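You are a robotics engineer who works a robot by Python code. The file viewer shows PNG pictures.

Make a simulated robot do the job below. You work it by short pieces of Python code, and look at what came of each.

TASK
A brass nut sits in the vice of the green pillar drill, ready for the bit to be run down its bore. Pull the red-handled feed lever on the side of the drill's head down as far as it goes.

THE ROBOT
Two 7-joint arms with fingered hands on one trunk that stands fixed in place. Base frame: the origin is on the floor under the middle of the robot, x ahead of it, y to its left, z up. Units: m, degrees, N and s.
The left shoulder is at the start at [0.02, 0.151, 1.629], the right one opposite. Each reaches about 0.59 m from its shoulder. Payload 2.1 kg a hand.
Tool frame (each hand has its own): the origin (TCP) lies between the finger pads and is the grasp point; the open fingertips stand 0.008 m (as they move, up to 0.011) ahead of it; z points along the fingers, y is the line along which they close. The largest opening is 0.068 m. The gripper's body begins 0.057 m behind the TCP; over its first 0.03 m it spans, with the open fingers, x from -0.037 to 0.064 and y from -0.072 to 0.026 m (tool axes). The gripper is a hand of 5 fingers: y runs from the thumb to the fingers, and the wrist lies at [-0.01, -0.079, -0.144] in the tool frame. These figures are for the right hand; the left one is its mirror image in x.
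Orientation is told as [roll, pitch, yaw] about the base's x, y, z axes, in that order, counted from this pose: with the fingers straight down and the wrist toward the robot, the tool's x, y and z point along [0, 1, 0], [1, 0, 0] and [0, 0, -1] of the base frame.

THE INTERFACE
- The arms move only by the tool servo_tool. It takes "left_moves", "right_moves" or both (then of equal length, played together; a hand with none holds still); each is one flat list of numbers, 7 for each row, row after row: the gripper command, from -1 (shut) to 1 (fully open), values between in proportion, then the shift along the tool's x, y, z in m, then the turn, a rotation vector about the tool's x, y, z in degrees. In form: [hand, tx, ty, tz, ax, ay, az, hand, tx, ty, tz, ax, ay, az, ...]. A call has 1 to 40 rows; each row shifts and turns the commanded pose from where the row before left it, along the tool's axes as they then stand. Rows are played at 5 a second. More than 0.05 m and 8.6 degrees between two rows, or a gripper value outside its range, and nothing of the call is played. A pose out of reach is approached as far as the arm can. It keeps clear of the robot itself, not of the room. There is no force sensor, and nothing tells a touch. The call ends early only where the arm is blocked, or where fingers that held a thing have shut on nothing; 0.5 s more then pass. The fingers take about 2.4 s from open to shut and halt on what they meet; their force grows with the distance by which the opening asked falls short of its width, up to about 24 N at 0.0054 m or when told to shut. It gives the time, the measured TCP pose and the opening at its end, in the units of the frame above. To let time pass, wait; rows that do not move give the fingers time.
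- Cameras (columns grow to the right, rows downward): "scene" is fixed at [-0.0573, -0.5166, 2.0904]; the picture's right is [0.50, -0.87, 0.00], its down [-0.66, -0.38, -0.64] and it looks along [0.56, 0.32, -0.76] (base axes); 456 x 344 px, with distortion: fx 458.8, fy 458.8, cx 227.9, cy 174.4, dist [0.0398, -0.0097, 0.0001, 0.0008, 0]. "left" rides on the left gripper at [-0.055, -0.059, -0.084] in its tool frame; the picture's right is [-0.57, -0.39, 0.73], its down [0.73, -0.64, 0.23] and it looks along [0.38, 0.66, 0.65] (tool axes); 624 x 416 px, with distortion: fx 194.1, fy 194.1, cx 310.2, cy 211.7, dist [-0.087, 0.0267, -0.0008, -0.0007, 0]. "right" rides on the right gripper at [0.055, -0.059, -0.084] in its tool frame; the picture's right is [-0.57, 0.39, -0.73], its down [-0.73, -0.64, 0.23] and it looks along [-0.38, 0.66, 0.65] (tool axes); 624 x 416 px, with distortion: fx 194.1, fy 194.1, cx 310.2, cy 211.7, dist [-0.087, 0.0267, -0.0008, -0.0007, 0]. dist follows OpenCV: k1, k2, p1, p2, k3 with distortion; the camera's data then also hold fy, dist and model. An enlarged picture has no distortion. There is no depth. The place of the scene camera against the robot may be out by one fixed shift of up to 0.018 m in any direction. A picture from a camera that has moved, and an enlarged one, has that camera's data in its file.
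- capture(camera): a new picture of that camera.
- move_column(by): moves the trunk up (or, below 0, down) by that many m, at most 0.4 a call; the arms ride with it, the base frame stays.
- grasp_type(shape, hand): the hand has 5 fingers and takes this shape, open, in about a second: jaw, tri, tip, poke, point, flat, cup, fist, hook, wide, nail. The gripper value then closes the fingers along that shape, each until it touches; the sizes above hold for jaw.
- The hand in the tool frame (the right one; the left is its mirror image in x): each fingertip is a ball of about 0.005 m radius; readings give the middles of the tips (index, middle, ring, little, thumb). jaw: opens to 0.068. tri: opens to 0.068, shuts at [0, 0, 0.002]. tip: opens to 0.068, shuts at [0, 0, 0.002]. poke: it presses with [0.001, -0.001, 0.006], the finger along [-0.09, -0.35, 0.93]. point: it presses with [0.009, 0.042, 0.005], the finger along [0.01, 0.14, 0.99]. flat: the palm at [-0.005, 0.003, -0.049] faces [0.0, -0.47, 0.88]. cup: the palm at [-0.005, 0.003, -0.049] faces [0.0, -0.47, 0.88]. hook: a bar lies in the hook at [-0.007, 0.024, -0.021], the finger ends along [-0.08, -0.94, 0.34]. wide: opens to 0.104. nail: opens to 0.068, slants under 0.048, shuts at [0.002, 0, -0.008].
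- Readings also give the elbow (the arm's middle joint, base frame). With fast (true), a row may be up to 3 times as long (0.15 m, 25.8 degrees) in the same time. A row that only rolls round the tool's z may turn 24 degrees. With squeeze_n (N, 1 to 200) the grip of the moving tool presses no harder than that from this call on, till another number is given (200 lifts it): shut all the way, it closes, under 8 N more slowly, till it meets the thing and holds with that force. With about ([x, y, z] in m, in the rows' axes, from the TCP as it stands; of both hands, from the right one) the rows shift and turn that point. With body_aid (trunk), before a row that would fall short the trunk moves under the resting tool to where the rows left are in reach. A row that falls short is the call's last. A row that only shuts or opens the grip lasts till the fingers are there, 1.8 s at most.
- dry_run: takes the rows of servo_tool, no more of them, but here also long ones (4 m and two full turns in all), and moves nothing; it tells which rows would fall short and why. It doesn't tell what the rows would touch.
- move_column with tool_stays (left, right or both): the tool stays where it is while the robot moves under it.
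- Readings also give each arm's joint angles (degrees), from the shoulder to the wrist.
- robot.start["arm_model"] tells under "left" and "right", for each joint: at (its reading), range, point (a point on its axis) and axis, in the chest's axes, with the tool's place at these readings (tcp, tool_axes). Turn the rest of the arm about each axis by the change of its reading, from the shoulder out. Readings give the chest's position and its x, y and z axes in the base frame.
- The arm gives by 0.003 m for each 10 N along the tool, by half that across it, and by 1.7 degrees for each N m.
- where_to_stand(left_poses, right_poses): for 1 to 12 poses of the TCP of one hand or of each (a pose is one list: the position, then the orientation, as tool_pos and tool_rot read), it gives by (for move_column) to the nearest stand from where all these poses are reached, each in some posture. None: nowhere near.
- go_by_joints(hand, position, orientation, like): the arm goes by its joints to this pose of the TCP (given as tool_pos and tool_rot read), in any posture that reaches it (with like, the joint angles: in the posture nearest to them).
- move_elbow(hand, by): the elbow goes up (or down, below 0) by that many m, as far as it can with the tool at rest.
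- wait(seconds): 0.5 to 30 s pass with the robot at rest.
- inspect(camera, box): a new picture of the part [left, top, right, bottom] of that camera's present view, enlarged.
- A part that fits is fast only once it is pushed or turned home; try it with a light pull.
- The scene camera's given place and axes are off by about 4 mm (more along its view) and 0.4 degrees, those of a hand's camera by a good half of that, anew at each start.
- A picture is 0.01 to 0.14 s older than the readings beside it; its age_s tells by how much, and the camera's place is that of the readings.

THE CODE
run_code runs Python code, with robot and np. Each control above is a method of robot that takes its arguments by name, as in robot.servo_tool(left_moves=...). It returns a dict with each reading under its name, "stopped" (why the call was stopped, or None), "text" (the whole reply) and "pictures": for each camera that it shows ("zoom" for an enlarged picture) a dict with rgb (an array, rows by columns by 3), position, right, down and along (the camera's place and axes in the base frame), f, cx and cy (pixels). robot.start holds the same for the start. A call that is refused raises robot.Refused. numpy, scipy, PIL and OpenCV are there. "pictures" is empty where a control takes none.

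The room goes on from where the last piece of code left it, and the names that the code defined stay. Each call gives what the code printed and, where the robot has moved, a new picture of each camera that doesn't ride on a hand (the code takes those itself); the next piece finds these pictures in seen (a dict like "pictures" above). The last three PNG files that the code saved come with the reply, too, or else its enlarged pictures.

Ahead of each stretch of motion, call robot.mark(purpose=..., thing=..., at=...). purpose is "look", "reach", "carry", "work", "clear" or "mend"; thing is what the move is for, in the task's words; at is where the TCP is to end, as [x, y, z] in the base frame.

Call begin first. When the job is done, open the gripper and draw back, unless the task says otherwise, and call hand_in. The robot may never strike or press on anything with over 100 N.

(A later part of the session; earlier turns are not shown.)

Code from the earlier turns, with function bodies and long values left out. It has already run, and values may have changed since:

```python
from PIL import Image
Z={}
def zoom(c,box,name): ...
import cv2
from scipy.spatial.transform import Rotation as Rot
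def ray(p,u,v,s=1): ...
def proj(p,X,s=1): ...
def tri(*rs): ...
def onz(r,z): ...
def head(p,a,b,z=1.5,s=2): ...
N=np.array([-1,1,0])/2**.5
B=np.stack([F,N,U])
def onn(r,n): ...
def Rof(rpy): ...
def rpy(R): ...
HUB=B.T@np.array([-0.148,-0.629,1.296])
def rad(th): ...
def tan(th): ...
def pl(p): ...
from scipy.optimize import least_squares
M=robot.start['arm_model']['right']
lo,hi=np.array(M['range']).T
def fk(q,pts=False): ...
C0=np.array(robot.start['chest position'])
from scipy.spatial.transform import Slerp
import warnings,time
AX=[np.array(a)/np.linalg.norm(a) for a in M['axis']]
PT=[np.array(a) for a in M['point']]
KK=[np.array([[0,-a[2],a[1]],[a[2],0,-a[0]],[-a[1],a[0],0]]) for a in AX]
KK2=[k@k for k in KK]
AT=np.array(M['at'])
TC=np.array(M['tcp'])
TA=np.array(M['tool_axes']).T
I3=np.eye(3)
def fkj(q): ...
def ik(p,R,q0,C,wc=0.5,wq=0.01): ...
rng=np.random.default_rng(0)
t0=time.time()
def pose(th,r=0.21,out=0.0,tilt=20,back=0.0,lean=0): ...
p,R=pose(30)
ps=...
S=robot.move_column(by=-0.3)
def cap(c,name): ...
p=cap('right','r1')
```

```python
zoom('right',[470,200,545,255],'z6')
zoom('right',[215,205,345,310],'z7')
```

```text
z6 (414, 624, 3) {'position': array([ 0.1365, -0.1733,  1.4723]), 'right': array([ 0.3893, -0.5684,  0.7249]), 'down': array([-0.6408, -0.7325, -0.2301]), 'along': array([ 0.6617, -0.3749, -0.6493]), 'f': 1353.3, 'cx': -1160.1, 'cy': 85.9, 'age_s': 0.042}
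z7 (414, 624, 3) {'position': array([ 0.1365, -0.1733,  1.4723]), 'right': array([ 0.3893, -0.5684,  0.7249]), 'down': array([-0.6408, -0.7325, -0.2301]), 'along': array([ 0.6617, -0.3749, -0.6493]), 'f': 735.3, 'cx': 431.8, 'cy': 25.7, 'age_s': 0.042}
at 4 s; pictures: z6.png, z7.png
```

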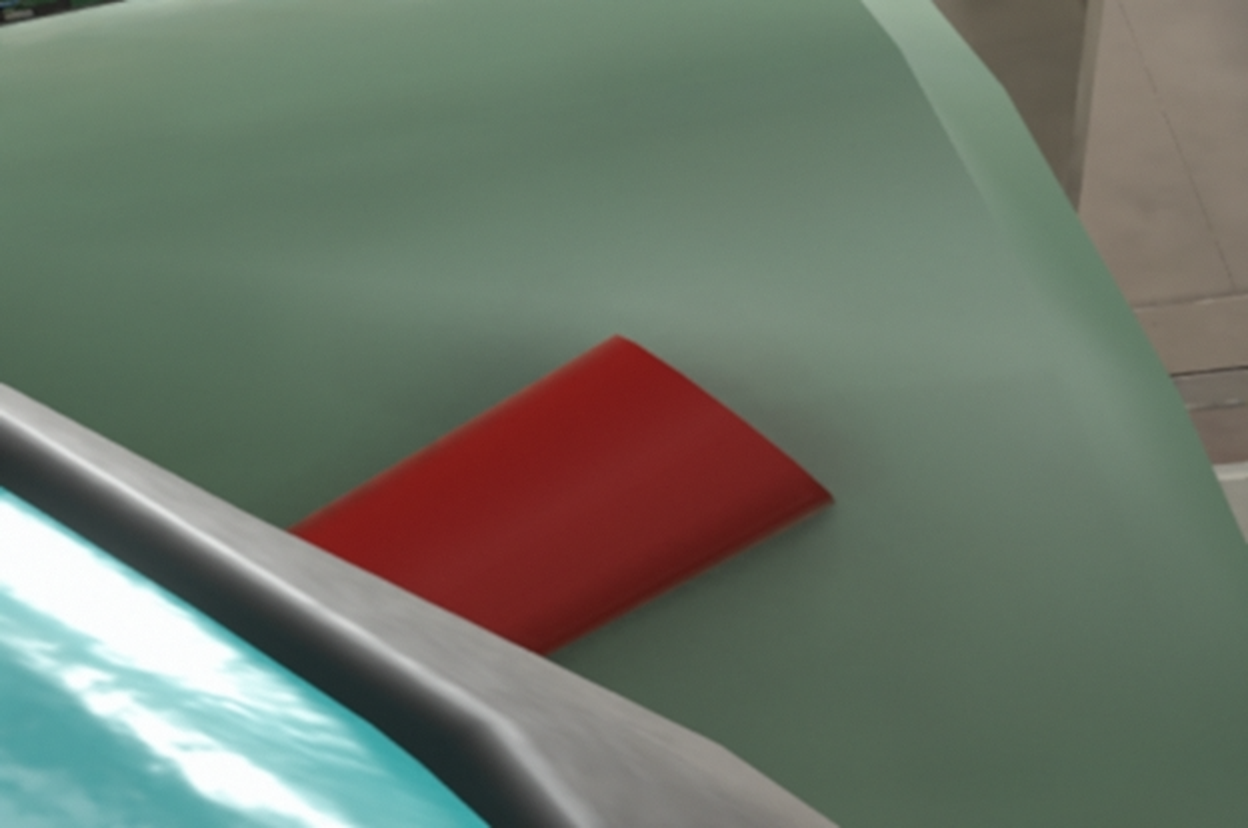

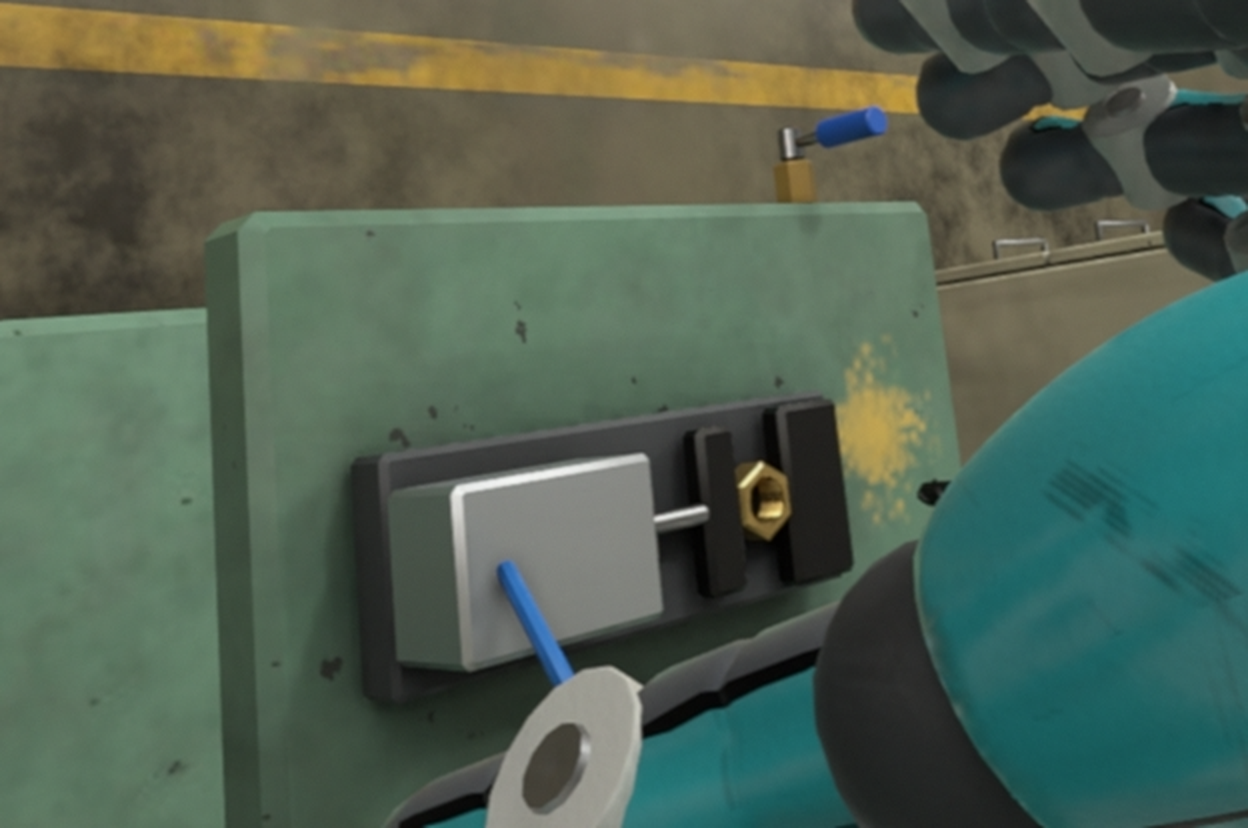

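```python
def T(n,*rs):
    X,e=tri(*rs);print(n,X,B@X,e);return X
T('tip front edge hand-hand',ray(Z['z4'],828,451,2),ray(Z['z6'],618,335,2))
T('tip front edge scene-hand',ray(Z['z5'],400,98,2),ray(Z['z6'],618,335,2))
tipc=T('tip centre scene-hand',ray(Z['z5'],415,122,2),ray(Z['z6'],724,416,2))
print(B@onn(ray(Z['z6'],618,335,2),tipc@N),B@onn(ray(Z['z6'],834,499,2),tipc@N))
T('nut',ray(Z['z3'],397,340,2),ray(Z['z7'],768,500,2))
T('bit',ray(Z['z3'],448,339,2),ray(Z['z7'],920,492,2))
T('speck',ray(Z['z3'],289,269,2),ray(Z['z7'],521,331,2),ray(Z['z1'],227,647,2))
T('speck',ray(Z['z3'],289,269,2),ray(Z['z7'],521,331,2))
def state(S): return np.array(S['right_tool_pos']),Rof(S['right_tool_rot']),np.array(S['right_joint angles']),np.array(S['chest position']),np.array(S['chest axes']).T
p0,Rs,q0,C,CA=state(S)
a,b,_,_=fkj(q0);print(C+CA@a,p0,rpy(CA@b))
def ikw(p,R,q,**k): return ik(CA.T@(p-C),CA.T@R,q,np.zeros(3),**k)
HUB=onn(ray(Z['z2'],442,415,2),tipc@N);print(B@HUB,np.linalg.norm(tipc-HUB))
for seed in [[80,3,56,63,42,21,-48],[60,40,20,100,0,50,-30],[50,70,20,100,-50,50,-30]]:
    q=np.array(seed,float);print(seed)
    for th,tl,o in [(30,0,0.12),(30,0,0.06),(30,0,0.007),(55,15,0),(90,20,0),(120,20,0)]:
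        q,e=ikw(*pose(th,tilt=tl,out=o),q);print('  ',th,o,q.round(),round(e,1),C+CA@fkj(q)[2][3])
```

```text
tip front edge hand-hand [ 0.4298 -0.4646  1.507 ] [-0.0246 -0.6325  1.507 ] [0.0006, 0.0006]
tip front edge scene-hand [ 0.4238 -0.4613  1.505 ] [-0.0266 -0.6259  1.505 ] [0.0029, 0.0029]
tip centre scene-hand [ 0.4158 -0.4659  1.5101] [-0.0354 -0.6234  1.5101] [0.0025, 0.0025]
[-0.0241 -0.6234  1.5063] [-0.0424 -0.6234  1.5166]
nut [ 0.4616 -0.5869  0.9069] [-0.0886 -0.7414  0.9069] [0.0001, 0.0001]
bit [ 0.4631 -0.5897  1.0059] [-0.0896 -0.7444  1.0059] [0.001, 0.001]
speck [ 0.4564 -0.4461  0.856 ] [ 0.0073 -0.6382  0.856 ] [0.0016, 0.0012, 0.0026]
speck [ 0.4593 -0.4476  0.8525] [ 0.0083 -0.6413  0.8525] [0.0003, 0.0003]
[ 0.1888 -0.2268  1.3893] [ 0.1944 -0.2299  1.388 ] [ 0.0405  0.0398 -0.0596]
[-0.1535 -0.6234  1.3113] 0.23127722318844662
[80, 3, 56, 63, 42, 21, -48]
   30 0.12 [  72.   -9.   33.  110.  110.   39. -124.] 0.0 [ 0.2363 -0.1302  1.2787]
   30 0.06 [  76.    2.   34.   89.  102.   36. -105.] 0.0 [ 0.2387 -0.172   1.2914]
   30 0.007 [ 81.  14.  29.  64.  91.  37. -81.] 0.0 [ 0.2326 -0.2158  1.3142]
   55 0 [  66.   17.   19.   73.  124.   35. -114.] 0.0 [ 0.2196 -0.2233  1.2624]
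   90 0 [  46.   22.    9.   73.  122.   29. -124.] 0.0 [ 0.1823 -0.2358  1.2037]
   120 0 [  30.   31.    1.   67.  101.   23. -111.] 0.0 [ 0.1363 -0.2644  1.1789]
[60, 40, 20, 100, 0, 50, -30]
   30 0.12 [  65.    7.   19.  110.  115.   57. -114.] 0.0 [ 0.2272 -0.1841  1.2543]
   30 0.06 [ 70.  14.  20.  89. 111.  50. -99.] 0.0 [ 0.2273 -0.2107  1.274 ]
   30 0.007 [ 78.  21.  17.  64. 103.  45. -80.] 0.0 [ 0.2243 -0.2363  1.3065]
   55 0 [  64.   24.    9.   73.  128.   42. -107.] 0.0 [ 0.2102 -0.2438  1.261 ]
   90 0 [  45.   29.   -1.   73.  125.   36. -116.] 0.0 [ 0.1746 -0.2557  1.2094]
   120 0 [  31.   37.   -8.   67.  107.   29. -107.] 0.0 [ 0.1324 -0.2789  1.188 ]
[50, 70, 20, 100, -50, 50, -30]
   30 0.12 [  -7.  144.    3.  110. -145.   99.   -5.] 0.0 [ 0.0729 -0.2776  1.5014]
   30 0.06 [ -19.  143.    4.   89. -147.   87.   -6.] 0.0 [ 0.1083 -0.2805  1.4846]
   30 0.007 [ -35.  144.    7.   64. -146.   73.   -8.] 0.0 [ 0.1479 -0.276   1.4596]
   55 0 [ -39.  147.    3.   73. -155.   65.  -15.] 0.0 [ 0.1608 -0.2681  1.4538]
   90 0 [ -57.  147.    9.   73. -164.   68.  -37.] 22.0 [ 0.1933 -0.2659  1.407 ]
   120 0 [ -66.  147.    6.   75. -164.   68.  -55.] 71.9 [ 0.203  -0.2672  1.3777]
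at 4 s; pictures: none, as the robot has not moved
```

```python
HUB=B.T@np.array([-0.150,-0.627,1.310])
def rows(p,R,poses,grips):
    out=[]
    for (p1,R1),g in zip(poses,np.broadcast_to(grips,len(poses))):
        out+= [float(g)]+[float(x) for x in R.T@(p1-p)]+[float(x) for x in Rot.from_matrix(R.T@R1).as_rotvec(degrees=True)]
        p,R=p1,R1
    return out
p1,R1=pose(30,tilt=0,out=0.10)
print(p1,np.degrees(Rot.from_matrix(Rs.T@R1).magnitude()))
sl=Slerp([0,1],Rot.from_matrix([Rs,R1]))
ps=[(p0*(1-s)+p1*s,sl(s).as_matrix()) for s in np.linspace(0,1,25)[1:]]
print(robot.dry_run(right_moves=rows(p0,Rs,ps,1))['text'])
for seed in [[68,10,20,100,112,52,-105],[68,10,20,100,-68,-52,75],[55,35,-10,100,-50,-75,80]]:
    q1,e=ikw(p1,R1,np.array(seed,float),wc=0.1,wq=0.05);print(q1.round(),e)
    L=0;A=0;last=None
    for s in np.linspace(0,1,11):
        a,b,pp,_=fkj(q0*(1-s)+q1*s);a=C+CA@a
        if last is not None:L+=np.linalg.norm(a-last[0]);A+=np.degrees(Rot.from_matrix(last[1].T@b).magnitude())
        last=(a,b);print('  ',a,round(a@N,3),(CA@b)[:,2].round(2),(C+CA@pp[5]).round(2))
    print(L,A)
```

```text
[ 0.3408 -0.4045  1.4919] 129.07399406708925
every row is in reach
right fingertips at the last pose, as now bent (base frame): [[0.319, -0.426, 1.515], [0.315, -0.431, 1.506], [0.309, -0.433, 1.497], [0.298, -0.427, 1.487], [0.364, -0.38, 1.473]]
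[  66.    9.   20.  102.  113.   54. -108.] 0.007071597673982548
   [ 0.1888 -0.2268  1.3893] -0.294 [-0.  0. -1.] [ 0.11 -0.24  1.53]
   [ 0.1641 -0.1837  1.3948] -0.246 [-0.15  0.38 -0.91] [ 0.11 -0.27  1.53]
   [ 0.1265 -0.1574  1.4221] -0.201 [-0.38  0.62 -0.69] [ 0.12 -0.29  1.52]
   [ 0.0828 -0.1605  1.4605] -0.172 [-0.65  0.64 -0.4 ] [ 0.13 -0.31  1.5 ]
   [ 0.0446 -0.197   1.4968] -0.171 [-0.88  0.45 -0.14] [ 0.14 -0.33  1.49]
   [ 0.0258 -0.2605  1.5204] -0.202 [-1.    0.07  0.04] [ 0.16 -0.34  1.47]
   [ 0.0373 -0.3357  1.5266] -0.264 [-0.92 -0.38  0.1 ] [ 0.19 -0.34  1.46]
   [ 0.0834 -0.403   1.5179] -0.344 [-0.64 -0.76  0.07] [ 0.21 -0.33  1.45]
   [ 0.1593 -0.4436  1.5025] -0.426 [-0.21 -0.98 -0.  ] [ 0.24 -0.31  1.44]
   [ 0.2514 -0.445   1.4909] -0.492 [ 0.29 -0.96 -0.04] [ 0.26 -0.29  1.44]
   [ 0.3408 -0.4044  1.4919] -0.527 [ 0.71 -0.71  0.  ] [ 0.28 -0.26  1.44]
0.732967183139097 279.81875768503096
[ 66.   9.  20. 102. -67. -54.  72.] 0.007111087975752799
   [ 0.1888 -0.2268  1.3893] -0.294 [-0.  0. -1.] [ 0.11 -0.24  1.53]
   [ 0.2177 -0.1931  1.4254] -0.29 [ 0.2   0.53 -0.82] [ 0.11 -0.27  1.53]
   [ 0.2295 -0.1776  1.4827] -0.288 [ 0.25  0.9  -0.35] [ 0.12 -0.29  1.52]
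   [ 0.2259 -0.1894  1.5445] -0.294 [0.14 0.96 0.25] [ 0.13 -0.31  1.5 ]
   [ 0.2149 -0.2276  1.5939] -0.313 [-0.05  0.68  0.73] [ 0.14 -0.33  1.49]
   [ 0.2068 -0.2831  1.62  ] -0.346 [-0.21  0.17  0.96] [ 0.16 -0.34  1.47]
   [ 0.21   -0.3418  1.62  ] -0.39 [-0.22 -0.37  0.9 ] [ 0.19 -0.34  1.46]
   [ 0.2283 -0.3901  1.5989] -0.437 [-0.06 -0.76  0.65] [ 0.21 -0.33  1.45]
   [ 0.2599 -0.4186  1.5653] -0.48 [ 0.2  -0.92  0.34] [ 0.24 -0.31  1.44]
   [ 0.2997 -0.4232  1.5276] -0.511 [ 0.49 -0.87  0.11] [ 0.26 -0.29  1.44]
   [ 0.3408 -0.4044  1.4919] -0.527 [ 0.71 -0.71  0.  ] [ 0.28 -0.26  1.44]
0.5873838594425922 355.3439158668281
[ 62.  35.  -2. 102. -52. -78.  88.] 0.005234623031275643
   [ 0.1888 -0.2268  1.3893] -0.294 [-0.  0. -1.] [ 0.11 -0.24  1.53]
   [ 0.2207 -0.1881  1.4228] -0.289 [ 0.18  0.55 -0.82] [ 0.12 -0.26  1.53]
   [ 0.2378 -0.1687  1.4789] -0.287 [ 0.24  0.92 -0.33] [ 0.13 -0.28  1.52]
   [ 0.242  -0.1776  1.5412] -0.297 [0.16 0.95 0.28] [ 0.14 -0.3   1.5 ]
   [ 0.2399 -0.2138  1.5923] -0.321 [0.04 0.63 0.77] [ 0.16 -0.31  1.49]
   [ 0.2396 -0.2673  1.6208] -0.358 [-0.05  0.11  0.99] [ 0.18 -0.32  1.48]
   [ 0.2468 -0.3239  1.6234] -0.404 [-0.01 -0.41  0.91] [ 0.2  -0.32  1.47]
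   [ 0.2635 -0.371   1.6046] -0.449 [ 0.14 -0.76  0.64] [ 0.22 -0.31  1.46]
   [ 0.2877 -0.4012  1.5719] -0.487 [ 0.36 -0.87  0.33] [ 0.24 -0.3   1.45]
   [ 0.3151 -0.412   1.5327] -0.514 [ 0.57 -0.82  0.11] [ 0.26 -0.28  1.44]
   [ 0.3408 -0.4044  1.4919] -0.527 [ 0.71 -0.71 -0.  ] [ 0.28 -0.26  1.44]
0.567433973895586 359.31678756843206
at 4 s; pictures: scene
```

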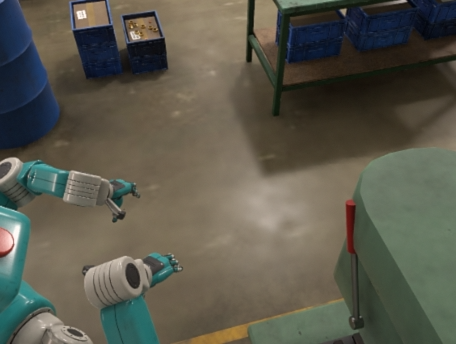

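```python
def arc(tmax=125,T1=20):
    return [pose(30,tilt=0,out=0.006)]+[pose(t,tilt=np.interp(t,[30,60],[0,T1]),out=0) for t in np.arange(35,tmax+1,10)]
ps=[(p0*(1-s)+p1*s,sl(s).as_matrix()) for s in np.linspace(0,1,17)[1:]]
for T1 in [20,35]:
    print(robot.dry_run(right_moves=rows(p0,Rs,ps+arc(T1=T1),1))['text'])
```

```text
right hand would fall short: row 23, 24, 25, 26, 27 (row 23: joint 2, 5 at its end (1 is at the shoulder); short by 0.011 m and 3.0 degrees; another posture of the arm reaches the last pose; with body_aid the robot looks for a place from which the rows are in reach)
right fingertips at the last pose, as now bent (base frame): [[0.485, -0.42, 1.217], [0.48, -0.427, 1.224], [0.472, -0.431, 1.231], [0.458, -0.428, 1.238], [0.434, -0.433, 1.16]]
right hand would fall short: row 27 (row 27: joint 1, 2, 5 at its end (1 is at the shoulder); short by 0.032 m and 9.0 degrees; another posture of the arm reaches the last pose; with body_aid the robot looks for a place from which the rows are in reach)
right fingertips at the last pose, as now bent (base frame): [[0.489, -0.428, 1.213], [0.483, -0.436, 1.219], [0.476, -0.439, 1.227], [0.464, -0.435, 1.237], [0.429, -0.424, 1.164]]
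at 4 s; pictures: scene
```

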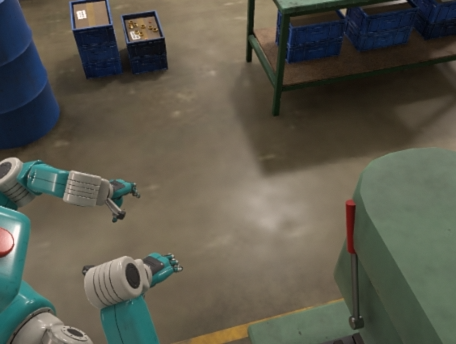

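```python
q1,e=ikw(p1,R1,np.array([68,10,20,100,112,52,-105.]),wc=0.1,wq=0.05)
def plen(qa,qb,n=10):
    L=A=0;last=None;mn=9
    for s in np.linspace(0,1,n+1):
        a,b,pp,_=fkj(qa*(1-s)+qb*s)
        if last is not None:L+=np.linalg.norm(a-last[0]);A+=np.degrees(np.linalg.norm(cv2.Rodrigues(last[1].T@b)[0]))
        last=(a,b)
    return L,A
n=12
def f(x):
    Q=np.vstack([q0,x.reshape(-1,7),q1]);fs=[fkj(q) for q in Q];r=[]
    for i in range(len(Q)-1):
        r+= [(fs[i+1][0]-fs[i][0])*500,cv2.Rodrigues(fs[i][1].T@fs[i+1][1])[0].ravel()*57,(Q[i+1]-Q[i])*0.35]
    return np.concatenate(r)
x0=np.array([q0*(1-s)+q1*s for s in np.linspace(0,1,n+1)[1:-1]]).ravel()
s=least_squares(f,x0,bounds=(np.tile(lo+12,n-1),np.tile(hi-12,n-1)),max_nfev=60)
Q=np.vstack([q0,s.x.reshape(-1,7),q1])
for q in Q:
    a,b,pp,_=fkj(q);print(q.round(),(C+CA@a).round(3),(CA@b)[:,2].round(2),(C+CA@pp[3]).round(2))
print(np.sum([plen(Q[i],Q[i+1],2) for i in range(n)],0))
ps=[(C+CA@fkj(q)[0],CA@fkj(q)[1]) for q in Q[1:]]
ps=[(p,Rot.from_matrix(R).as_matrix()) for p,R in ps]
print(robot.dry_run(right_moves=rows(p0,Rs,ps+arc(),1))['text'])
```

```text
[  30.  107.   31.  126.  -63.   98. -137.] [ 0.189 -0.227  1.389] [-0.  0. -1.] [ 0.01 -0.36  1.41]
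[  33.   99.   23.  111.  -50.   99. -141.] [ 0.188 -0.229  1.396] [-0.18  0.39 -0.9 ] [ 0.02 -0.36  1.38]
[  37.   90.   14.   99.  -37.  101. -140.] [ 0.189 -0.232  1.404] [-0.38  0.68 -0.63] [ 0.04 -0.37  1.35]
[  41.   80.    5.   90.  -25.  103. -136.] [ 0.192 -0.236  1.414] [-0.58  0.77 -0.25] [ 0.07 -0.37  1.32]
[  43.   69.   -0.   85.  -12.  103. -129.] [ 0.199 -0.242  1.427] [-0.75  0.65  0.14] [ 0.09 -0.35  1.29]
[  46.   56.   -3.   81.    0.  103. -118.] [ 0.208 -0.254  1.439] [-0.84  0.34  0.42] [ 0.13 -0.33  1.26]
[  49.   44.   -5.   77.   12.  103. -107.] [ 0.221 -0.272  1.449] [-0.84 -0.06  0.54] [ 0.16 -0.3   1.24]
[ 53.  35.  -7.  76.  26. 101. -98.] [ 0.237 -0.293  1.456] [-0.72 -0.44  0.54] [ 0.18 -0.27  1.24]
[ 55.  29.  -7.  79.  40.  96. -91.] [ 0.256 -0.315  1.464] [-0.49 -0.74  0.45] [ 0.19 -0.25  1.24]
[ 56.  23.  -5.  85.  55.  87. -88.] [ 0.276 -0.337  1.472] [-0.2  -0.93  0.32] [ 0.2  -0.23  1.23]
[ 57.  18.  -0.  93.  71.  76. -89.] [ 0.297 -0.36   1.479] [ 0.13 -0.97  0.18] [ 0.21 -0.22  1.24]
[ 60.  14.   8.  99.  91.  64. -95.] [ 0.319 -0.382  1.486] [ 0.45 -0.89  0.06] [ 0.22 -0.21  1.24]
[  66.    9.   20.  102.  113.   54. -108.] [ 0.341 -0.404  1.492] [ 0.71 -0.71  0.  ] [ 0.23 -0.19  1.26]
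[  0.2736 284.723 ]
every row is in reach
right fingertips at the last pose, as now bent (base frame): [[0.485, -0.421, 1.217], [0.48, -0.428, 1.224], [0.472, -0.432, 1.231], [0.458, -0.428, 1.239], [0.434, -0.433, 1.16]]
at 4 s; pictures: scene
```

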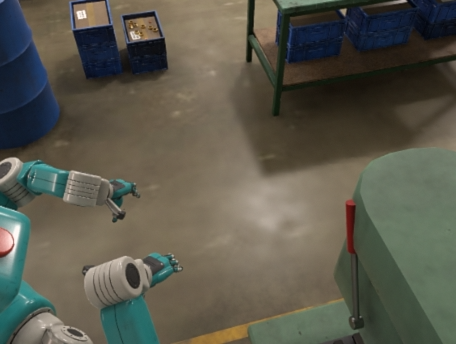

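```python
def poseB(th,r=0.21,out=0.0,tilt=20,back=0.0,side=0.0):
    R=np.stack([-rad(th),tan(th),-N],1)@Rot.from_euler('x',tilt,degrees=True).as_matrix()
    return HUB+r*rad(th)+out*N-back*R[:,2]+side*R[:,1],R
for tilt in [15,20,25]:
    p1,R1=poseB(30,tilt=tilt,back=0.09)
    print(tilt,p1,np.degrees(Rot.from_matrix(Rs.T@R1).magnitude()),'y',B@R1[:,1])
    sl=Slerp([0,1],Rot.from_matrix([Rs,R1]))
    ps=[(p0*(1-s)+p1*s,sl(s).as_matrix()) for s in np.linspace(0,1,17)[1:]]
    ar=[poseB(t,tilt=tilt) for t in range(30,151,10)]
    print(robot.dry_run(right_moves=rows(p0,Rs,ps+ar,1))['text'])
    if tilt==20:
        q=q0
        for p in ps+ar:
            q,e=ikw(*p,q,wc=1);print('  ',q.round(),round(e,1),(C+CA@fkj(q)[2][3]).round(2))
```

```text
15 [ 0.3643 -0.3994  1.4802] 110.83935317865199 y [ 0.8365 -0.2588 -0.483 ]
right hand would fall short: row 6, 7, 8, 9, 10, 11, 12, 13, 14, 15, 16, 17, 18, 19, 20, 21, 22, 23, 24, 25, 26, 27, 28, 29 (row 6: joint 7 at its end (1 is at the shoulder); short by 0.014 m and 6.0 degrees; another posture of the arm reaches the last pose; with body_aid the robot looks for a place from which the rows are in reach)
right fingertips at the last pose, as now bent (base frame): [[0.396, -0.506, 1.115], [0.4, -0.504, 1.105], [0.401, -0.498, 1.095], [0.396, -0.487, 1.086], [0.428, -0.445, 1.149]]
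20 [ 0.3706 -0.3965  1.4765] 110.8022999247257 y [ 0.8138 -0.342  -0.4698]
right hand would fall short: row 6, 7, 8, 9, 10, 11, 12, 13, 14, 15, 16, 17, 18, 19, 20, 21, 22, 23, 24, 25, 26, 27, 28, 29 (row 6: joint 7 at its end (1 is at the shoulder); short by 0.009 m and 4.0 degrees; another posture of the arm reaches the last pose; with body_aid the robot looks for a place from which the rows are in reach)
right fingertips at the last pose, as now bent (base frame): [[0.398, -0.507, 1.115], [0.402, -0.504, 1.105], [0.404, -0.499, 1.095], [0.397, -0.488, 1.085], [0.424, -0.442, 1.147]]
   [  27.  112.   28.  122.  -66.   94. -146.] 0.0 [ 0.   -0.35  1.42]
   [  25.  116.   27.  119.  -68.   92. -154.] 0.0 [ 0.   -0.34  1.44]
   [  23.  120.   26.  117.  -70.   89. -161.] 0.0 [ 0.   -0.33  1.45]
   [  20.  123.   25.  115.  -73.   86. -168.] 0.0 [ 0.   -0.33  1.46]
   [  12.  119.   35.  113.  -81.   92. -172.] 0.0 [ 0.02 -0.33  1.45]
   [  -3.  115.   52.  116.  -90.   99. -172.] 15.6 [ 0.05 -0.34  1.44]
   [   9.  124.   31.  118.  -90.   86. -172.] 32.0 [ 0.03 -0.32  1.47]
   [  15.  140.   12.  121.  -90.   65. -172.] 43.3 [ 0.   -0.29  1.5 ]
   [  15.  147.    4.  122.  -96.   55. -172.] 48.4 [ 0.   -0.27  1.51]
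   [  13.  147.    1.  122. -104.   52. -172.] 52.0 [ 0.01 -0.27  1.51]
   [  12.  147.   -2.  122. -113.   49. -172.] 54.2 [ 0.01 -0.27  1.51]
   [  10.  147.   -6.  120. -123.   45. -172.] 54.8 [ 0.02 -0.27  1.51]
   [   9.  147.   -9.  117. -132.   40. -172.] 53.4 [ 0.02 -0.27  1.51]
   [   7.  147.  -12.  114. -140.   35. -172.] 49.8 [ 0.03 -0.27  1.51]
   [   5.  147.  -15.  109. -148.   30. -172.] 43.8 [ 0.04 -0.27  1.51]
   [   3.  147.  -16.  103. -155.   25. -172.] 35.4 [ 0.04 -0.28  1.51]
   [ -20.  147.  -19.   61. -164.   -5. -156.] 19.9 [ 0.11 -0.28  1.49]
   [ -22.  147.  -16.   68. -158.    5. -172.] 33.4 [ 0.12 -0.28  1.49]
   [ -28.  147.  -13.   68. -164.    8. -172.] 47.7 [ 0.13 -0.27  1.47]
   [ -41.  147.  -12.   56. -164.    3. -172.] 74.2 [ 0.16 -0.27  1.45]
   [ -66.  147.  -17.   12. -164.  -26. -170.] 89.9 [ 0.2  -0.28  1.38]
   [ -66.  147.  -21.   16. -164.  -24. -172.] 110.1 [ 0.2  -0.28  1.38]
   [ -66.  147.  -27.   19. -164.  -25. -172.] 138.9 [ 0.19 -0.28  1.38]
   [ -66.  147.  -32.   23. -164.  -23. -172.] 172.0 [ 0.19 -0.28  1.38]
   [ -66.  147.  -35.   32. -164.  -14. -172.] 206.7 [ 0.19 -0.28  1.38]
   [ -66.  147.  -28.   73. -164.   36. -172.] 238.0 [ 0.19 -0.28  1.38]
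   [ -66.  147.  -30.   87. -164.   52. -172.] 265.4 [ 0.19 -0.28  1.38]
   [ -66.  147.  -35.   96. -164.   62. -172.] 292.3 [ 0.19 -0.28  1.38]
   [ -66.  147.  -40.  103. -164.   69. -172.] 319.0 [ 0.19 -0.28  1.38]
25 [ 0.3772 -0.3942  1.4728] 110.91567627969032 y [ 0.7849 -0.4226 -0.4532]
right hand would fall short: row 6, 7, 8, 9, 10, 11, 12, 13, 14, 15, 16, 17, 18, 19, 20, 21, 22, 23, 24, 25, 26, 27, 28, 29 (row 6: joint 7 at its end (1 is at the shoulder); short by 0.006 m and 3.0 degrees; another posture of the arm reaches the last pose; with body_aid the robot looks for a place from which the rows are in reach)
right fingertips at the last pose, as now bent (base frame): [[0.401, -0.509, 1.117], [0.406, -0.506, 1.107], [0.407, -0.501, 1.097], [0.401, -0.491, 1.086], [0.422, -0.441, 1.148]]
at 4 s; pictures: scene
```

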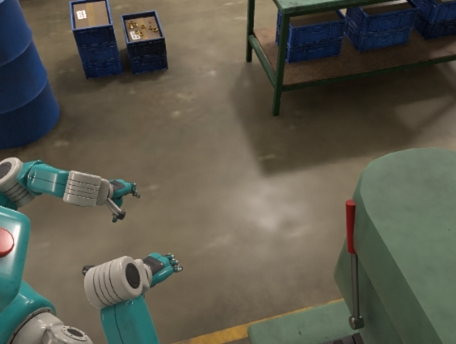

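```python
p1,R1=poseB(30,tilt=20,back=0.09)
ar=[poseB(t,tilt=20) for t in range(30,151,10)]
sols=[]
for seed in [[60,20,10,100,0,-30,-160],[60,20,10,100,-150,30,-30],[60,0,40,100,-80,-30,-90],[60,50,-10,100,0,-50,-160],[60,20,10,100,150,30,30],[60,50,-10,100,-160,50,-20]]:
    q1,e=ikw(p1,R1,np.array(seed,float),wc=0.1,wq=0.05);print('pre',q1.round(),round(e,1),np.round(plen(q0,q1),2));sols.append(q1)
    q=q1
    for i,p in enumerate([poseB(30,back=b) for b in (0.06,0.03)]+ar):
        q,e=ikw(*p,q,wc=1)
        if i%3==2:print('     ',q.round(),round(e,1),(C+CA@fkj(q)[2][3]).round(2))
```

```text
pre [  80.   14.   24.   99.  -14.  -91. -139.] 0.1 [  0.82 292.08]
      [  91.   37.    7.   60.    6.  -69. -128.] 0.0 [ 0.2  -0.28  1.35]
      [  77.   40.  -19.   67.    6.  -68. -124.] 0.0 [ 0.2  -0.29  1.31]
      [  65.   43.  -38.   67.   -1.  -66. -124.] 0.0 [ 0.18 -0.29  1.27]
      [  54.   46.  -50.   62.  -11.  -62. -126.] 0.0 [ 0.16 -0.3   1.24]
      [  43.   50.  -58.   51.  -25.  -55. -128.] 0.0 [ 0.14 -0.3   1.22]
pre [  73.   47.   -4.   99. -164.   90.   77.] 0.2 [  0.28 257.89]
      [  93.   50.  -19.   60. -156.   65.   66.] 0.0 [ 0.17 -0.31  1.36]
      [  82.   48.  -37.   67. -164.   66.   66.] 0.0 [ 0.18 -0.3   1.33]
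      [  85.   52.  -78.   67. -164.   63.   75.] 0.0 [ 0.18 -0.31  1.32]
      [  89.   49. -119.   62. -164.   61.   83.] 0.0 [ 0.18 -0.3   1.31]
      [  80.   45. -146.   51. -164.   58.   86.] 0.0 [ 0.18 -0.29  1.28]
pre [  86.    3.   35.   99.  -24.  -86. -152.] 0.1 [  0.86 300.96]
      [  92.   31.   16.   60.   -2.  -69. -135.] 0.0 [ 0.21 -0.27  1.36]
      [  75.   37.  -12.   67.    2.  -68. -129.] 0.0 [ 0.2  -0.28  1.3 ]
      [  64.   41.  -33.   67.   -3.  -66. -127.] 0.0 [ 0.19 -0.28  1.27]
      [  52.   46.  -47.   62.  -13.  -61. -128.] 0.0 [ 0.16 -0.29  1.24]
      [  42.   50.  -55.   51.  -26.  -55. -129.] 0.0 [ 0.14 -0.3   1.22]
pre [  75.   29.   11.   99.    1.  -93. -122.] 0.0 [  0.77 282.  ]
      [  91.   43.   -5.   60.   15.  -68. -121.] 0.0 [ 0.18 -0.3   1.35]
      [  79.   44.  -27.   67.   11.  -67. -119.] 0.0 [ 0.19 -0.29  1.32]
      [  67.   45.  -43.   67.    2.  -66. -121.] 0.0 [ 0.18 -0.29  1.28]
      [  55.   47.  -54.   62.  -10.  -62. -125.] 0.0 [ 0.16 -0.3   1.25]
      [  44.   51.  -60.   51.  -24.  -56. -127.] 0.0 [ 0.14 -0.31  1.22]
pre [ 82.  10.  29.  99. 162.  89.  36.] 0.1 [  0.91 324.35]
      [ 97.  22.  34.  60. 164.  67.  33.] 0.0 [ 0.22 -0.24  1.37]
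      [ 79.  13.  26.  67. 156.  63.  24.] 0.0 [ 0.23 -0.21  1.31]
      [ 59.  12.  18.  67. 147.  55.  18.] 0.0 [ 0.22 -0.2   1.24]
      [ 42.  17.  14.  62. 135.  45.  17.] 0.0 [ 0.18 -0.22  1.19]
      [ 30.  25.  14.  51. 114.  34.  23.] 0.0 [ 0.14 -0.25  1.17]
pre [  73.   47.   -4.   99. -164.   90.   77.] 0.1 [  0.28 257.89]
      [  93.   50.  -19.   60. -156.   65.   66.] 0.0 [ 0.17 -0.31  1.36]
      [  82.   48.  -37.   67. -164.   66.   66.] 0.0 [ 0.18 -0.3   1.33]
      [  85.   52.  -78.   67. -164.   63.   75.] 0.0 [ 0.18 -0.31  1.32]
      [  89.   49. -119.   62. -164.   61.   83.] 0.0 [ 0.18 -0.3   1.31]
      [  80.   45. -146.   51. -164.   58.   86.] 0.0 [ 0.18 -0.29  1.28]
at 4 s; pictures: none, as the robot has not moved
```

```python
from scipy.interpolate import CubicSpline
p1,R1=pose(30,tilt=0,out=0.10)
q1,e=ikw(p1,R1,np.array([68,5,25,100,108,48,-105.]),wc=0.1,wq=0.05)
best={}
for wq in [0.3,0.12]:
    def f(x):
        Q=np.vstack([q0,x.reshape(-1,7),q1]);fs=[fkj(q) for q in Q];r=[]
        for i in range(len(Q)-1):
            r+= [(fs[i+1][0]-fs[i][0])*500,cv2.Rodrigues(fs[i][1].T@fs[i+1][1])[0].ravel()*57,(Q[i+1]-Q[i])*wq]
        return np.concatenate(r)
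    x0=np.array([q0*(1-s)+q1*s for s in np.linspace(0,1,n+1)[1:-1]]).ravel()
    l2=lo+12;l2[1]=0
    s=least_squares(f,x0,bounds=(np.tile(l2,n-1),np.tile(hi-12,n-1)),max_nfev=60)
    Q=np.vstack([q0,s.x.reshape(-1,7),q1]);best[wq]=Q
    for q in Q:
        a,b,pp,_=fkj(q);print(q.round(),(C+CA@a).round(3),(CA@b)[:,2].round(2),(C+CA@pp[3]).round(2),(C+CA@pp[5]).round(2))
    print(np.sum([plen(Q[i],Q[i+1],2) for i in range(n)],0))
    ps=[(C+CA@fkj(q)[0],Rot.from_matrix(CA@fkj(q)[1]).as_matrix()) for q in Q[1:]]
    print(robot.dry_run(right_moves=rows(p0,Rs,ps+arc(145),1))['text'])
```

```text
[  30.  107.   31.  126.  -63.   98. -137.] [ 0.189 -0.227  1.389] [-0.  0. -1.] [ 0.01 -0.36  1.41] [ 0.11 -0.24  1.53]
[  34.   99.   22.  111.  -50.   99. -141.] [ 0.189 -0.23   1.396] [-0.18  0.39 -0.9 ] [ 0.02 -0.36  1.38] [ 0.14 -0.31  1.53]
[  37.   91.   13.   99.  -37.  101. -142.] [ 0.189 -0.233  1.404] [-0.38  0.68 -0.63] [ 0.04 -0.37  1.35] [ 0.17 -0.36  1.5 ]
[  42.   80.    4.   90.  -24.  103. -137.] [ 0.193 -0.236  1.414] [-0.59  0.77 -0.25] [ 0.07 -0.37  1.32] [ 0.21 -0.39  1.46]
[  44.   69.   -1.   84.  -11.  103. -129.] [ 0.2   -0.242  1.427] [-0.75  0.65  0.13] [ 0.09 -0.35  1.29] [ 0.25 -0.4   1.41]
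[  46.   56.   -3.   80.   -0.  103. -118.] [ 0.209 -0.254  1.439] [-0.84  0.34  0.42] [ 0.13 -0.33  1.26] [ 0.3  -0.37  1.37]
[  50.   43.   -4.   76.   11.  103. -106.] [ 0.222 -0.272  1.449] [-0.84 -0.05  0.54] [ 0.16 -0.3   1.24] [ 0.33 -0.34  1.35]
[ 54.  34.  -6.  74.  24. 102. -96.] [ 0.239 -0.293  1.457] [-0.73 -0.43  0.54] [ 0.18 -0.27  1.24] [ 0.36 -0.3   1.34]
[ 56.  27.  -6.  77.  38.  96. -89.] [ 0.258 -0.315  1.464] [-0.5  -0.74  0.45] [ 0.2  -0.25  1.24] [ 0.36 -0.26  1.35]
[ 57.  21.  -3.  84.  53.  86. -86.] [ 0.277 -0.337  1.472] [-0.21 -0.92  0.33] [ 0.21 -0.23  1.23] [ 0.36 -0.24  1.37]
[ 58.  16.   2.  92.  69.  74. -87.] [ 0.298 -0.36   1.479] [ 0.12 -0.97  0.19] [ 0.21 -0.21  1.24] [ 0.34 -0.22  1.4 ]
[ 61.  11.  11.  99.  88.  61. -95.] [ 0.319 -0.382  1.486] [ 0.44 -0.89  0.07] [ 0.22 -0.2   1.24] [ 0.31 -0.23  1.42]
[  68.    4.   24.  102.  111.   49. -110.] [ 0.341 -0.404  1.492] [ 0.71 -0.71  0.  ] [ 0.23 -0.18  1.26] [ 0.28 -0.26  1.44]
[  0.2733 284.7245]
every row is in reach
right fingertips at the last pose, as now bent (base frame): [[0.454, -0.452, 1.156], [0.451, -0.457, 1.165], [0.445, -0.459, 1.175], [0.433, -0.453, 1.184], [0.391, -0.476, 1.118]]
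[  30.  107.   31.  126.  -63.   98. -137.] [ 0.189 -0.227  1.389] [-0.  0. -1.] [ 0.01 -0.36  1.41] [ 0.11 -0.24  1.53]
[  28.  103.   25.  109.  -48.   99. -144.] [ 0.19  -0.23   1.399] [-0.22  0.36 -0.91] [ 0.02 -0.36  1.39] [ 0.15 -0.3   1.54]
[  22.  101.   18.   95.  -31.   99. -150.] [ 0.192 -0.234  1.408] [-0.43  0.63 -0.65] [ 0.03 -0.36  1.38] [ 0.18 -0.36  1.51]
[  15.  101.   11.   87.  -10.  100. -154.] [ 0.194 -0.237  1.417] [-0.61  0.75 -0.27] [ 0.04 -0.36  1.38] [ 0.22 -0.39  1.47]
[  47.   75.  -10.   84.   -8.  103. -132.] [ 0.2   -0.242  1.428] [-0.74  0.66  0.14] [ 0.09 -0.36  1.3 ] [ 0.25 -0.4   1.41]
[  46.   57.   -4.   80.   -0.  103. -116.] [ 0.21  -0.253  1.441] [-0.82  0.36  0.43] [ 0.13 -0.33  1.26] [ 0.29 -0.38  1.37]
[ 51.  40.   2.  76.   5. 103. -98.] [ 0.224 -0.271  1.451] [-0.82 -0.03  0.57] [ 0.17 -0.29  1.24] [ 0.33 -0.34  1.35]
[ 56.  30.   1.  70.  16. 103. -87.] [ 0.242 -0.292  1.458] [-0.73 -0.39  0.56] [ 0.19 -0.26  1.24] [ 0.36 -0.31  1.35]
[ 59.  24.  -1.  71.  31.  98. -80.] [ 0.261 -0.315  1.465] [-0.53 -0.7   0.49] [ 0.21 -0.24  1.24] [ 0.37 -0.27  1.35]
[ 59.  20.  -1.  78.  47.  88. -77.] [ 0.281 -0.337  1.472] [-0.24 -0.89  0.38] [ 0.21 -0.22  1.24] [ 0.37 -0.24  1.37]
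[ 58.  16.   2.  88.  64.  76. -80.] [ 0.301 -0.36   1.479] [ 0.09 -0.96  0.25] [ 0.21 -0.21  1.24] [ 0.35 -0.23  1.39]
[ 60.  11.  10.  97.  84.  62. -89.] [ 0.321 -0.382  1.485] [ 0.43 -0.9   0.11] [ 0.22 -0.2   1.24] [ 0.32 -0.23  1.42]
[  68.    4.   24.  102.  111.   49. -110.] [ 0.341 -0.404  1.492] [ 0.71 -0.71  0.  ] [ 0.23 -0.18  1.26] [ 0.28 -0.26  1.44]
[  0.2877 285.045 ]
right hand would fall short: row 6, 7, 8, 9, 10, 11, 12, 13, 14, 15, 16, 17, 18, 19, 20, 21, 22, 23, 24, 25 (row 6: joint 1, 6 at its end (1 is at the shoulder); short by 0.016 m and 15.0 degrees; another posture of the arm reaches the last pose; with body_aid the robot looks for a place from which the rows are in reach)
right fingertips at the last pose, as now bent (base frame): [[0.454, -0.452, 1.156], [0.451, -0.457, 1.165], [0.445, -0.459, 1.175], [0.433, -0.453, 1.184], [0.391, -0.476, 1.118]]
at 4 s; pictures: scene
```

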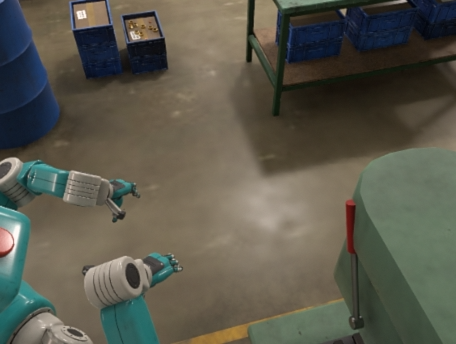

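```python
Q=best[0.3];cs=CubicSpline(np.linspace(0,1,len(Q)),Q)
ss=np.linspace(0,1,400);fs=[fkj(q) for q in cs(ss)]
A=np.r_[0,np.cumsum([np.degrees(np.linalg.norm(cv2.Rodrigues(fs[i][1].T@fs[i+1][1])[0])) for i in range(399)])]
w=np.r_[0.6,np.ones(33),0.8,0.5];sk=np.interp(np.cumsum(w)/w.sum()*A[-1],A,ss)
off=p0-(C+CA@fkj(q0)[0])
ps=[(C+CA@fkj(cs(s))[0]+off*(1-s),Rot.from_matrix(CA@fkj(cs(s))[1]).as_matrix()) for s in sk];ps[-1]=(p1,R1)
mv=rows(p0,Rs,ps,np.linspace(1,0.3,len(ps)))
print(np.linalg.norm(np.reshape(mv,(-1,7))[:,4:],axis=1).max())
d=robot.dry_run(right_moves=rows(p0,Rs,ps+[pose(30,tilt=0),pose(60),pose(100),pose(130)],1))['text'];print(d)
if d.startswith('every row'):
    robot.mark(purpose='reach',thing='red-handled feed lever',at=[float(x) for x in p1])
    S=robot.servo_tool(right_moves=mv);print(S['text'])
    p=cap('right','r2'); print(proj(p,[HUB,HUB+0.231*rad(30.3)],2))
```

```text
8.145580079201912
every row is in reach
right fingertips at the last pose, as now bent (base frame): [[0.479, -0.427, 1.2], [0.474, -0.433, 1.208], [0.466, -0.437, 1.216], [0.453, -0.433, 1.224], [0.425, -0.442, 1.148]]
clock: 8.8
left_tool_pos: [0.3453, -0.0275, 1.2886]
left_tool_rot: [0.1, 0.1, 0.2]
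left_gripper_width: 0.0678
left_shape: jaw
left_fingertips: [[-0.0043, 0.0382, 0.0017], [0.0072, 0.0393, 0.0031], [0.0179, 0.0389, -0.0002], [0.0278, 0.037, -0.0125], [0.0, -0.0392, 0.0014]]
left_joint angles: [96.8, 11.9, -69.6, 100.4, 61.0, -106.7, 78.7]
left_elbow: [0.2408, 0.1736, 1.362]
right_tool_pos: [0.2138, -0.2578, 1.4422]
right_tool_rot: [118.1, -5.1, 71.9]
right_gripper_width: 0.057
right_shape: jaw
right_fingertips: [[0.0038, 0.0297, 0.004], [-0.0068, 0.0323, 0.003], [-0.0181, 0.0341, -0.0005], [-0.0274, 0.0323, -0.0095], [-0.0007, -0.0325, 0.0021]]
right_joint angles: [-65.8, 104.6, 68.8, 81.9, 34.1, 113.9, -152.1]
right_elbow: [0.0989, -0.3547, 1.3511]
right hand out of reach, approached as far as the arm can: row 18 (row 18: joint 1, 6 at its end (1 is at the shoulder); short by 0.007 m and 7.0 degrees)
right joints allow a turn about the tool's z of: [0.0, -20.0]
trunk travel left (down, up): [-0.568, 0.336]
chest position: [0.0093, -0.0039, 1.3302]
chest axes: [[0.9997, 0.0001, -0.0224], [0.0, 1.0, 0.002], [0.0224, -0.002, 0.9997]]
[[497.1579 186.9593]
 [679.1393 603.3894]]
at 9 s; pictures: scene, r2.png
```

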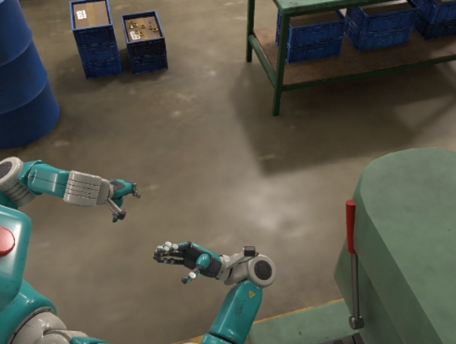

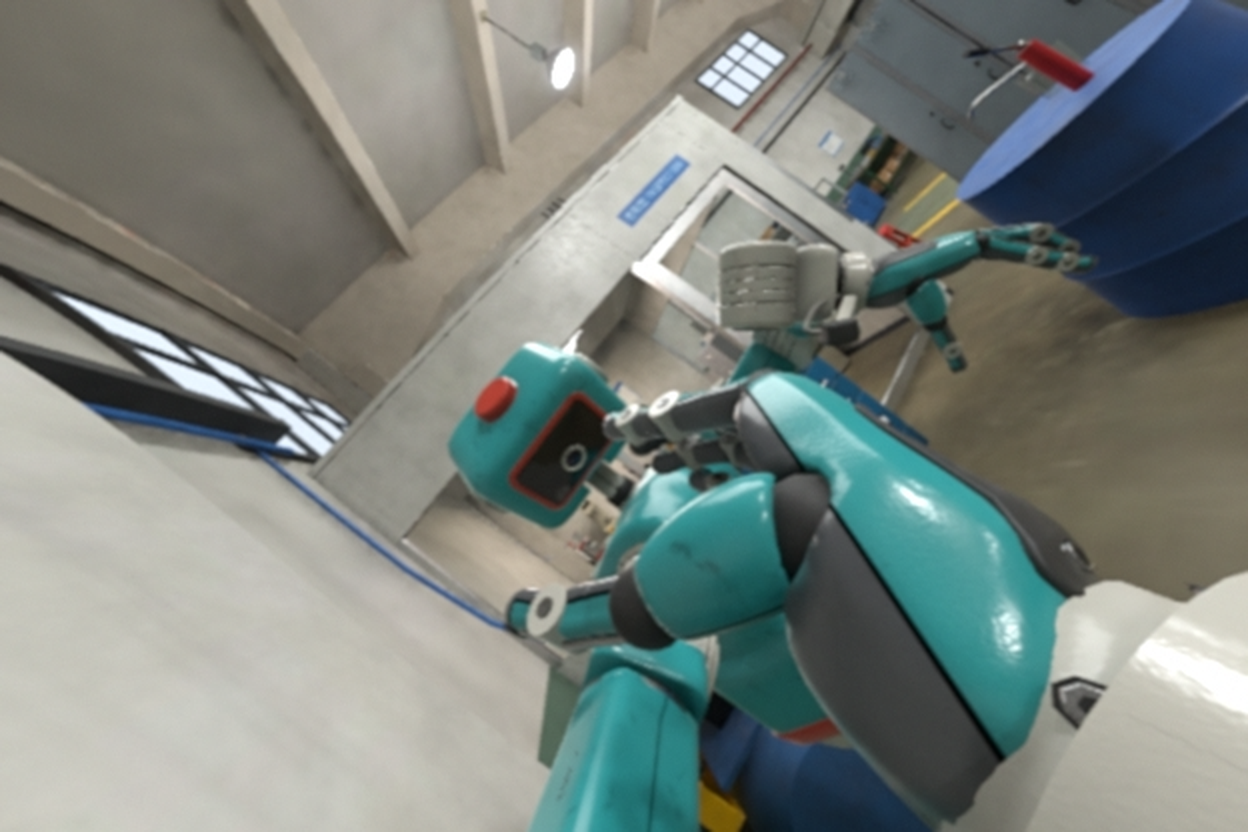

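```python
p0,Rs,q0,C,CA=state(S)
for o in [0.10,0.13]:
  p1,R1=pose(30,tilt=0,out=o)
  for seed in [[68,5,25,100,108,48,-105.],[60,35,0,100,128,78,-92.]]:
    q1,e=ikw(p1,R1,np.array(seed),wc=0.1,wq=0.05);print(o,q1.round(),np.round(plen(q0,q1),2))
    for s in np.linspace(0,1,9):
        a,b,pp,_=fkj(q0*(1-s)+q1*s);a=C+CA@a;w=C+CA@pp[5]
        print('  ',a.round(3),round(a@N,3),(CA@b)[:,2].round(2),'wrist',w.round(2),round(w@N,3),'elb',(C+CA@pp[3]).round(2))
```

```text
0.1 [  67.    4.   24.  103.  111.   49. -111.] [  0.72 211.25]
   [ 0.209 -0.256  1.444] -0.329 [-0.85  0.24  0.47] wrist [ 0.3  -0.36  1.36] -0.471 elb [ 0.1  -0.36  1.35]
   [ 0.173 -0.307  1.49 ] -0.339 [-0.82  0.28  0.5 ] wrist [ 0.25 -0.41  1.39] -0.465 elb [ 0.06 -0.37  1.34]
   [ 0.126 -0.368  1.508] -0.35 [-0.83  0.17  0.53] wrist [ 0.2  -0.44  1.38] -0.452 elb [ 0.03 -0.37  1.31]
   [ 0.086 -0.433  1.49 ] -0.367 [-0.88 -0.09  0.47] wrist [ 0.18 -0.45  1.35] -0.442 elb [ 0.02 -0.36  1.26]
   [ 0.076 -0.49   1.441] -0.4 [-0.87 -0.42  0.27] wrist [ 0.18 -0.44  1.33] -0.44 elb [ 0.04 -0.34  1.22]
   [ 0.113 -0.524  1.386] -0.45 [-0.68 -0.73 -0.04] wrist [ 0.21 -0.41  1.31] -0.442 elb [ 0.09 -0.31  1.19]
   [ 0.193 -0.523  1.36 ] -0.506 [-0.27 -0.92 -0.29] wrist [ 0.25 -0.37  1.33] -0.44 elb [ 0.14 -0.27  1.19]
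   [ 0.285 -0.482  1.395] -0.542 [ 0.27 -0.91 -0.3 ] wrist [ 0.28 -0.32  1.37] -0.424 elb [ 0.2  -0.23  1.21]
   [ 0.341 -0.404  1.492] -0.527 [ 0.71 -0.71  0.  ] wrist [ 0.28 -0.26  1.44] -0.383 elb [ 0.23 -0.18  1.26]
0.1 [ 61.  34.  -2. 103. 128.  78. -93.] [  0.57 180.91]
   [ 0.209 -0.256  1.444] -0.329 [-0.85  0.24  0.47] wrist [ 0.3  -0.36  1.36] -0.471 elb [ 0.1  -0.36  1.35]
   [ 0.182 -0.299  1.486] -0.34 [-0.82  0.2   0.53] wrist [ 0.27 -0.39  1.38] -0.466 elb [ 0.07 -0.37  1.35]
   [ 0.15  -0.352  1.508] -0.354 [-0.82  0.04  0.57] wrist [ 0.23 -0.41  1.38] -0.458 elb [ 0.04 -0.37  1.33]
   [ 0.123 -0.409  1.503] -0.376 [-0.82 -0.23  0.52] wrist [ 0.22 -0.42  1.37] -0.452 elb [ 0.03 -0.37  1.3 ]
   [ 0.116 -0.461  1.476] -0.408 [-0.76 -0.54  0.35] wrist [ 0.22 -0.42  1.35] -0.448 elb [ 0.04 -0.36  1.26]
   [ 0.142 -0.497  1.44 ] -0.452 [-0.56 -0.82  0.11] wrist [ 0.23 -0.4   1.35] -0.445 elb [ 0.07 -0.35  1.24]
   [ 0.201 -0.504  1.418] -0.498 [-0.19 -0.98 -0.1 ] wrist [ 0.26 -0.36  1.36] -0.438 elb [ 0.11 -0.33  1.23]
   [ 0.278 -0.474  1.433] -0.531 [ 0.29 -0.94 -0.16] wrist [ 0.28 -0.31  1.39] -0.42 elb [ 0.15 -0.3   1.23]
   [ 0.341 -0.404  1.492] -0.527 [ 0.71 -0.71  0.  ] wrist [ 0.28 -0.26  1.44] -0.383 elb [ 0.19 -0.27  1.26]
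0.13 [  65.    1.   22.  112.  113.   53. -117.] [  0.68 209.99]
   [ 0.209 -0.256  1.444] -0.329 [-0.85  0.24  0.47] wrist [ 0.3  -0.36  1.36] -0.471 elb [ 0.1  -0.36  1.35]
   [ 0.171 -0.306  1.487] -0.337 [-0.83  0.27  0.5 ] wrist [ 0.25 -0.4   1.38] -0.463 elb [ 0.05 -0.37  1.34]
   [ 0.124 -0.364  1.503] -0.345 [-0.84  0.15  0.52] wrist [ 0.2  -0.43  1.38] -0.449 elb [ 0.02 -0.37  1.3 ]
   [ 0.086 -0.425  1.483] -0.361 [-0.89 -0.1   0.45] wrist [ 0.18 -0.44  1.35] -0.437 elb [ 0.02 -0.36  1.26]
   [ 0.078 -0.477  1.435] -0.392 [-0.87 -0.43  0.24] wrist [ 0.19 -0.42  1.32] -0.431 elb [ 0.04 -0.34  1.21]
   [ 0.114 -0.506  1.384] -0.438 [-0.68 -0.73 -0.06] wrist [ 0.21 -0.39  1.31] -0.429 elb [ 0.08 -0.3   1.18]
   [ 0.19  -0.502  1.362] -0.489 [-0.26 -0.92 -0.3 ] wrist [ 0.25 -0.35  1.33] -0.422 elb [ 0.14 -0.26  1.18]
   [ 0.274 -0.459  1.398] -0.518 [ 0.28 -0.91 -0.31] wrist [ 0.27 -0.3   1.38] -0.399 elb [ 0.19 -0.22  1.21]
   [ 0.32  -0.383  1.492] -0.497 [ 0.71 -0.71  0.  ] wrist [ 0.26 -0.24  1.44] -0.353 elb [ 0.23 -0.17  1.26]
0.13 [ 59.  33.  -2. 112. 128.  84. -99.] [  0.54 177.99]
   [ 0.209 -0.256  1.444] -0.329 [-0.85  0.24  0.47] wrist [ 0.3  -0.36  1.36] -0.471 elb [ 0.1  -0.36  1.35]
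   [ 0.179 -0.297  1.484] -0.337 [-0.83  0.18  0.52] wrist [ 0.27 -0.39  1.38] -0.464 elb [ 0.07 -0.37  1.35]
   [ 0.146 -0.346  1.503] -0.348 [-0.83  0.02  0.55] wrist [ 0.24 -0.41  1.38] -0.454 elb [ 0.04 -0.37  1.33]
   [ 0.119 -0.399  1.498] -0.366 [-0.84 -0.25  0.49] wrist [ 0.22 -0.41  1.37] -0.445 elb [ 0.03 -0.37  1.3 ]
   [ 0.113 -0.447  1.472] -0.395 [-0.77 -0.55  0.32] wrist [ 0.22 -0.4   1.35] -0.438 elb [ 0.04 -0.36  1.26]
   [ 0.137 -0.478  1.439] -0.435 [-0.56 -0.82  0.08] wrist [ 0.23 -0.38  1.35] -0.431 elb [ 0.07 -0.35  1.24]
   [ 0.193 -0.483  1.42 ] -0.478 [-0.18 -0.98 -0.12] wrist [ 0.25 -0.34  1.36] -0.419 elb [ 0.11 -0.33  1.22]
   [ 0.263 -0.452  1.435] -0.506 [ 0.29 -0.94 -0.16] wrist [ 0.27 -0.29  1.4 ] -0.395 elb [ 0.15 -0.3   1.23]
   [ 0.32  -0.383  1.492] -0.497 [ 0.71 -0.71  0.  ] wrist [ 0.26 -0.24  1.44] -0.353 elb [ 0.19 -0.27  1.26]
at 9 s; pictures: none, as the robot has not moved
```

```python
p1,R1=pose(30,tilt=0,out=0.12)
q1,e=ikw(p1,R1,np.array([60,33,0,108,126,78,-96.]),wc=0.1,wq=0.05);print(q1)
robot.mark(purpose='reach',thing='red-handled feed lever',at=[float(x) for x in p1])
S=robot.go_by_joints(hand='right',position=[float(x) for x in p1],orientation=[float(x) for x in rpy(R1)],like=[float(x) for x in q1]);print(S['text'])
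p=cap('right','r3'); print(proj(p,[HUB,HUB+0.231*rad(30.3)],2))
```

```text
[ 59.9089  31.725   -0.3396 109.0641 126.713   80.133  -97.9044]
clock: 13.0
left_tool_pos: [0.3454, -0.0274, 1.2886]
left_tool_rot: [0.1, 0.1, 0.2]
left_gripper_width: 0.0678
left_shape: jaw
left_fingertips: [[-0.0043, 0.0382, 0.0017], [0.0072, 0.0393, 0.0031], [0.0179, 0.0389, -0.0002], [0.0278, 0.037, -0.0125], [0.0, -0.0392, 0.0014]]
left_joint angles: [97.1, 11.7, -69.6, 100.2, 61.1, -106.7, 78.7]
left_elbow: [0.2387, 0.1714, 1.3603]
right_tool_pos: [0.3264, -0.3901, 1.4913]
right_tool_rot: [90.0, -30.1, -134.9]
right_gripper_width: 0.057
right_shape: jaw
right_fingertips: [[0.0038, 0.0297, 0.004], [-0.0068, 0.0323, 0.003], [-0.0181, 0.0332, -0.0002], [-0.028, 0.0337, -0.0104], [-0.0007, -0.0325, 0.0021]]
right_joint angles: [74.7, 62.2, -36.6, 110.5, -29.7, -103.8, 106.3]
right_elbow: [0.1402, -0.3363, 1.3142]
trunk travel left (down, up): [-0.568, 0.336]
chest position: [0.0091, -0.001, 1.328]
chest axes: [[0.9997, 0.0001, -0.0228], [0.0, 1.0, 0.0017], [0.0228, -0.0017, 0.9997]]
[[654.4334 701.0617]
 [401.9977 493.7548]]
at 13 s; pictures: scene, r3.png
```

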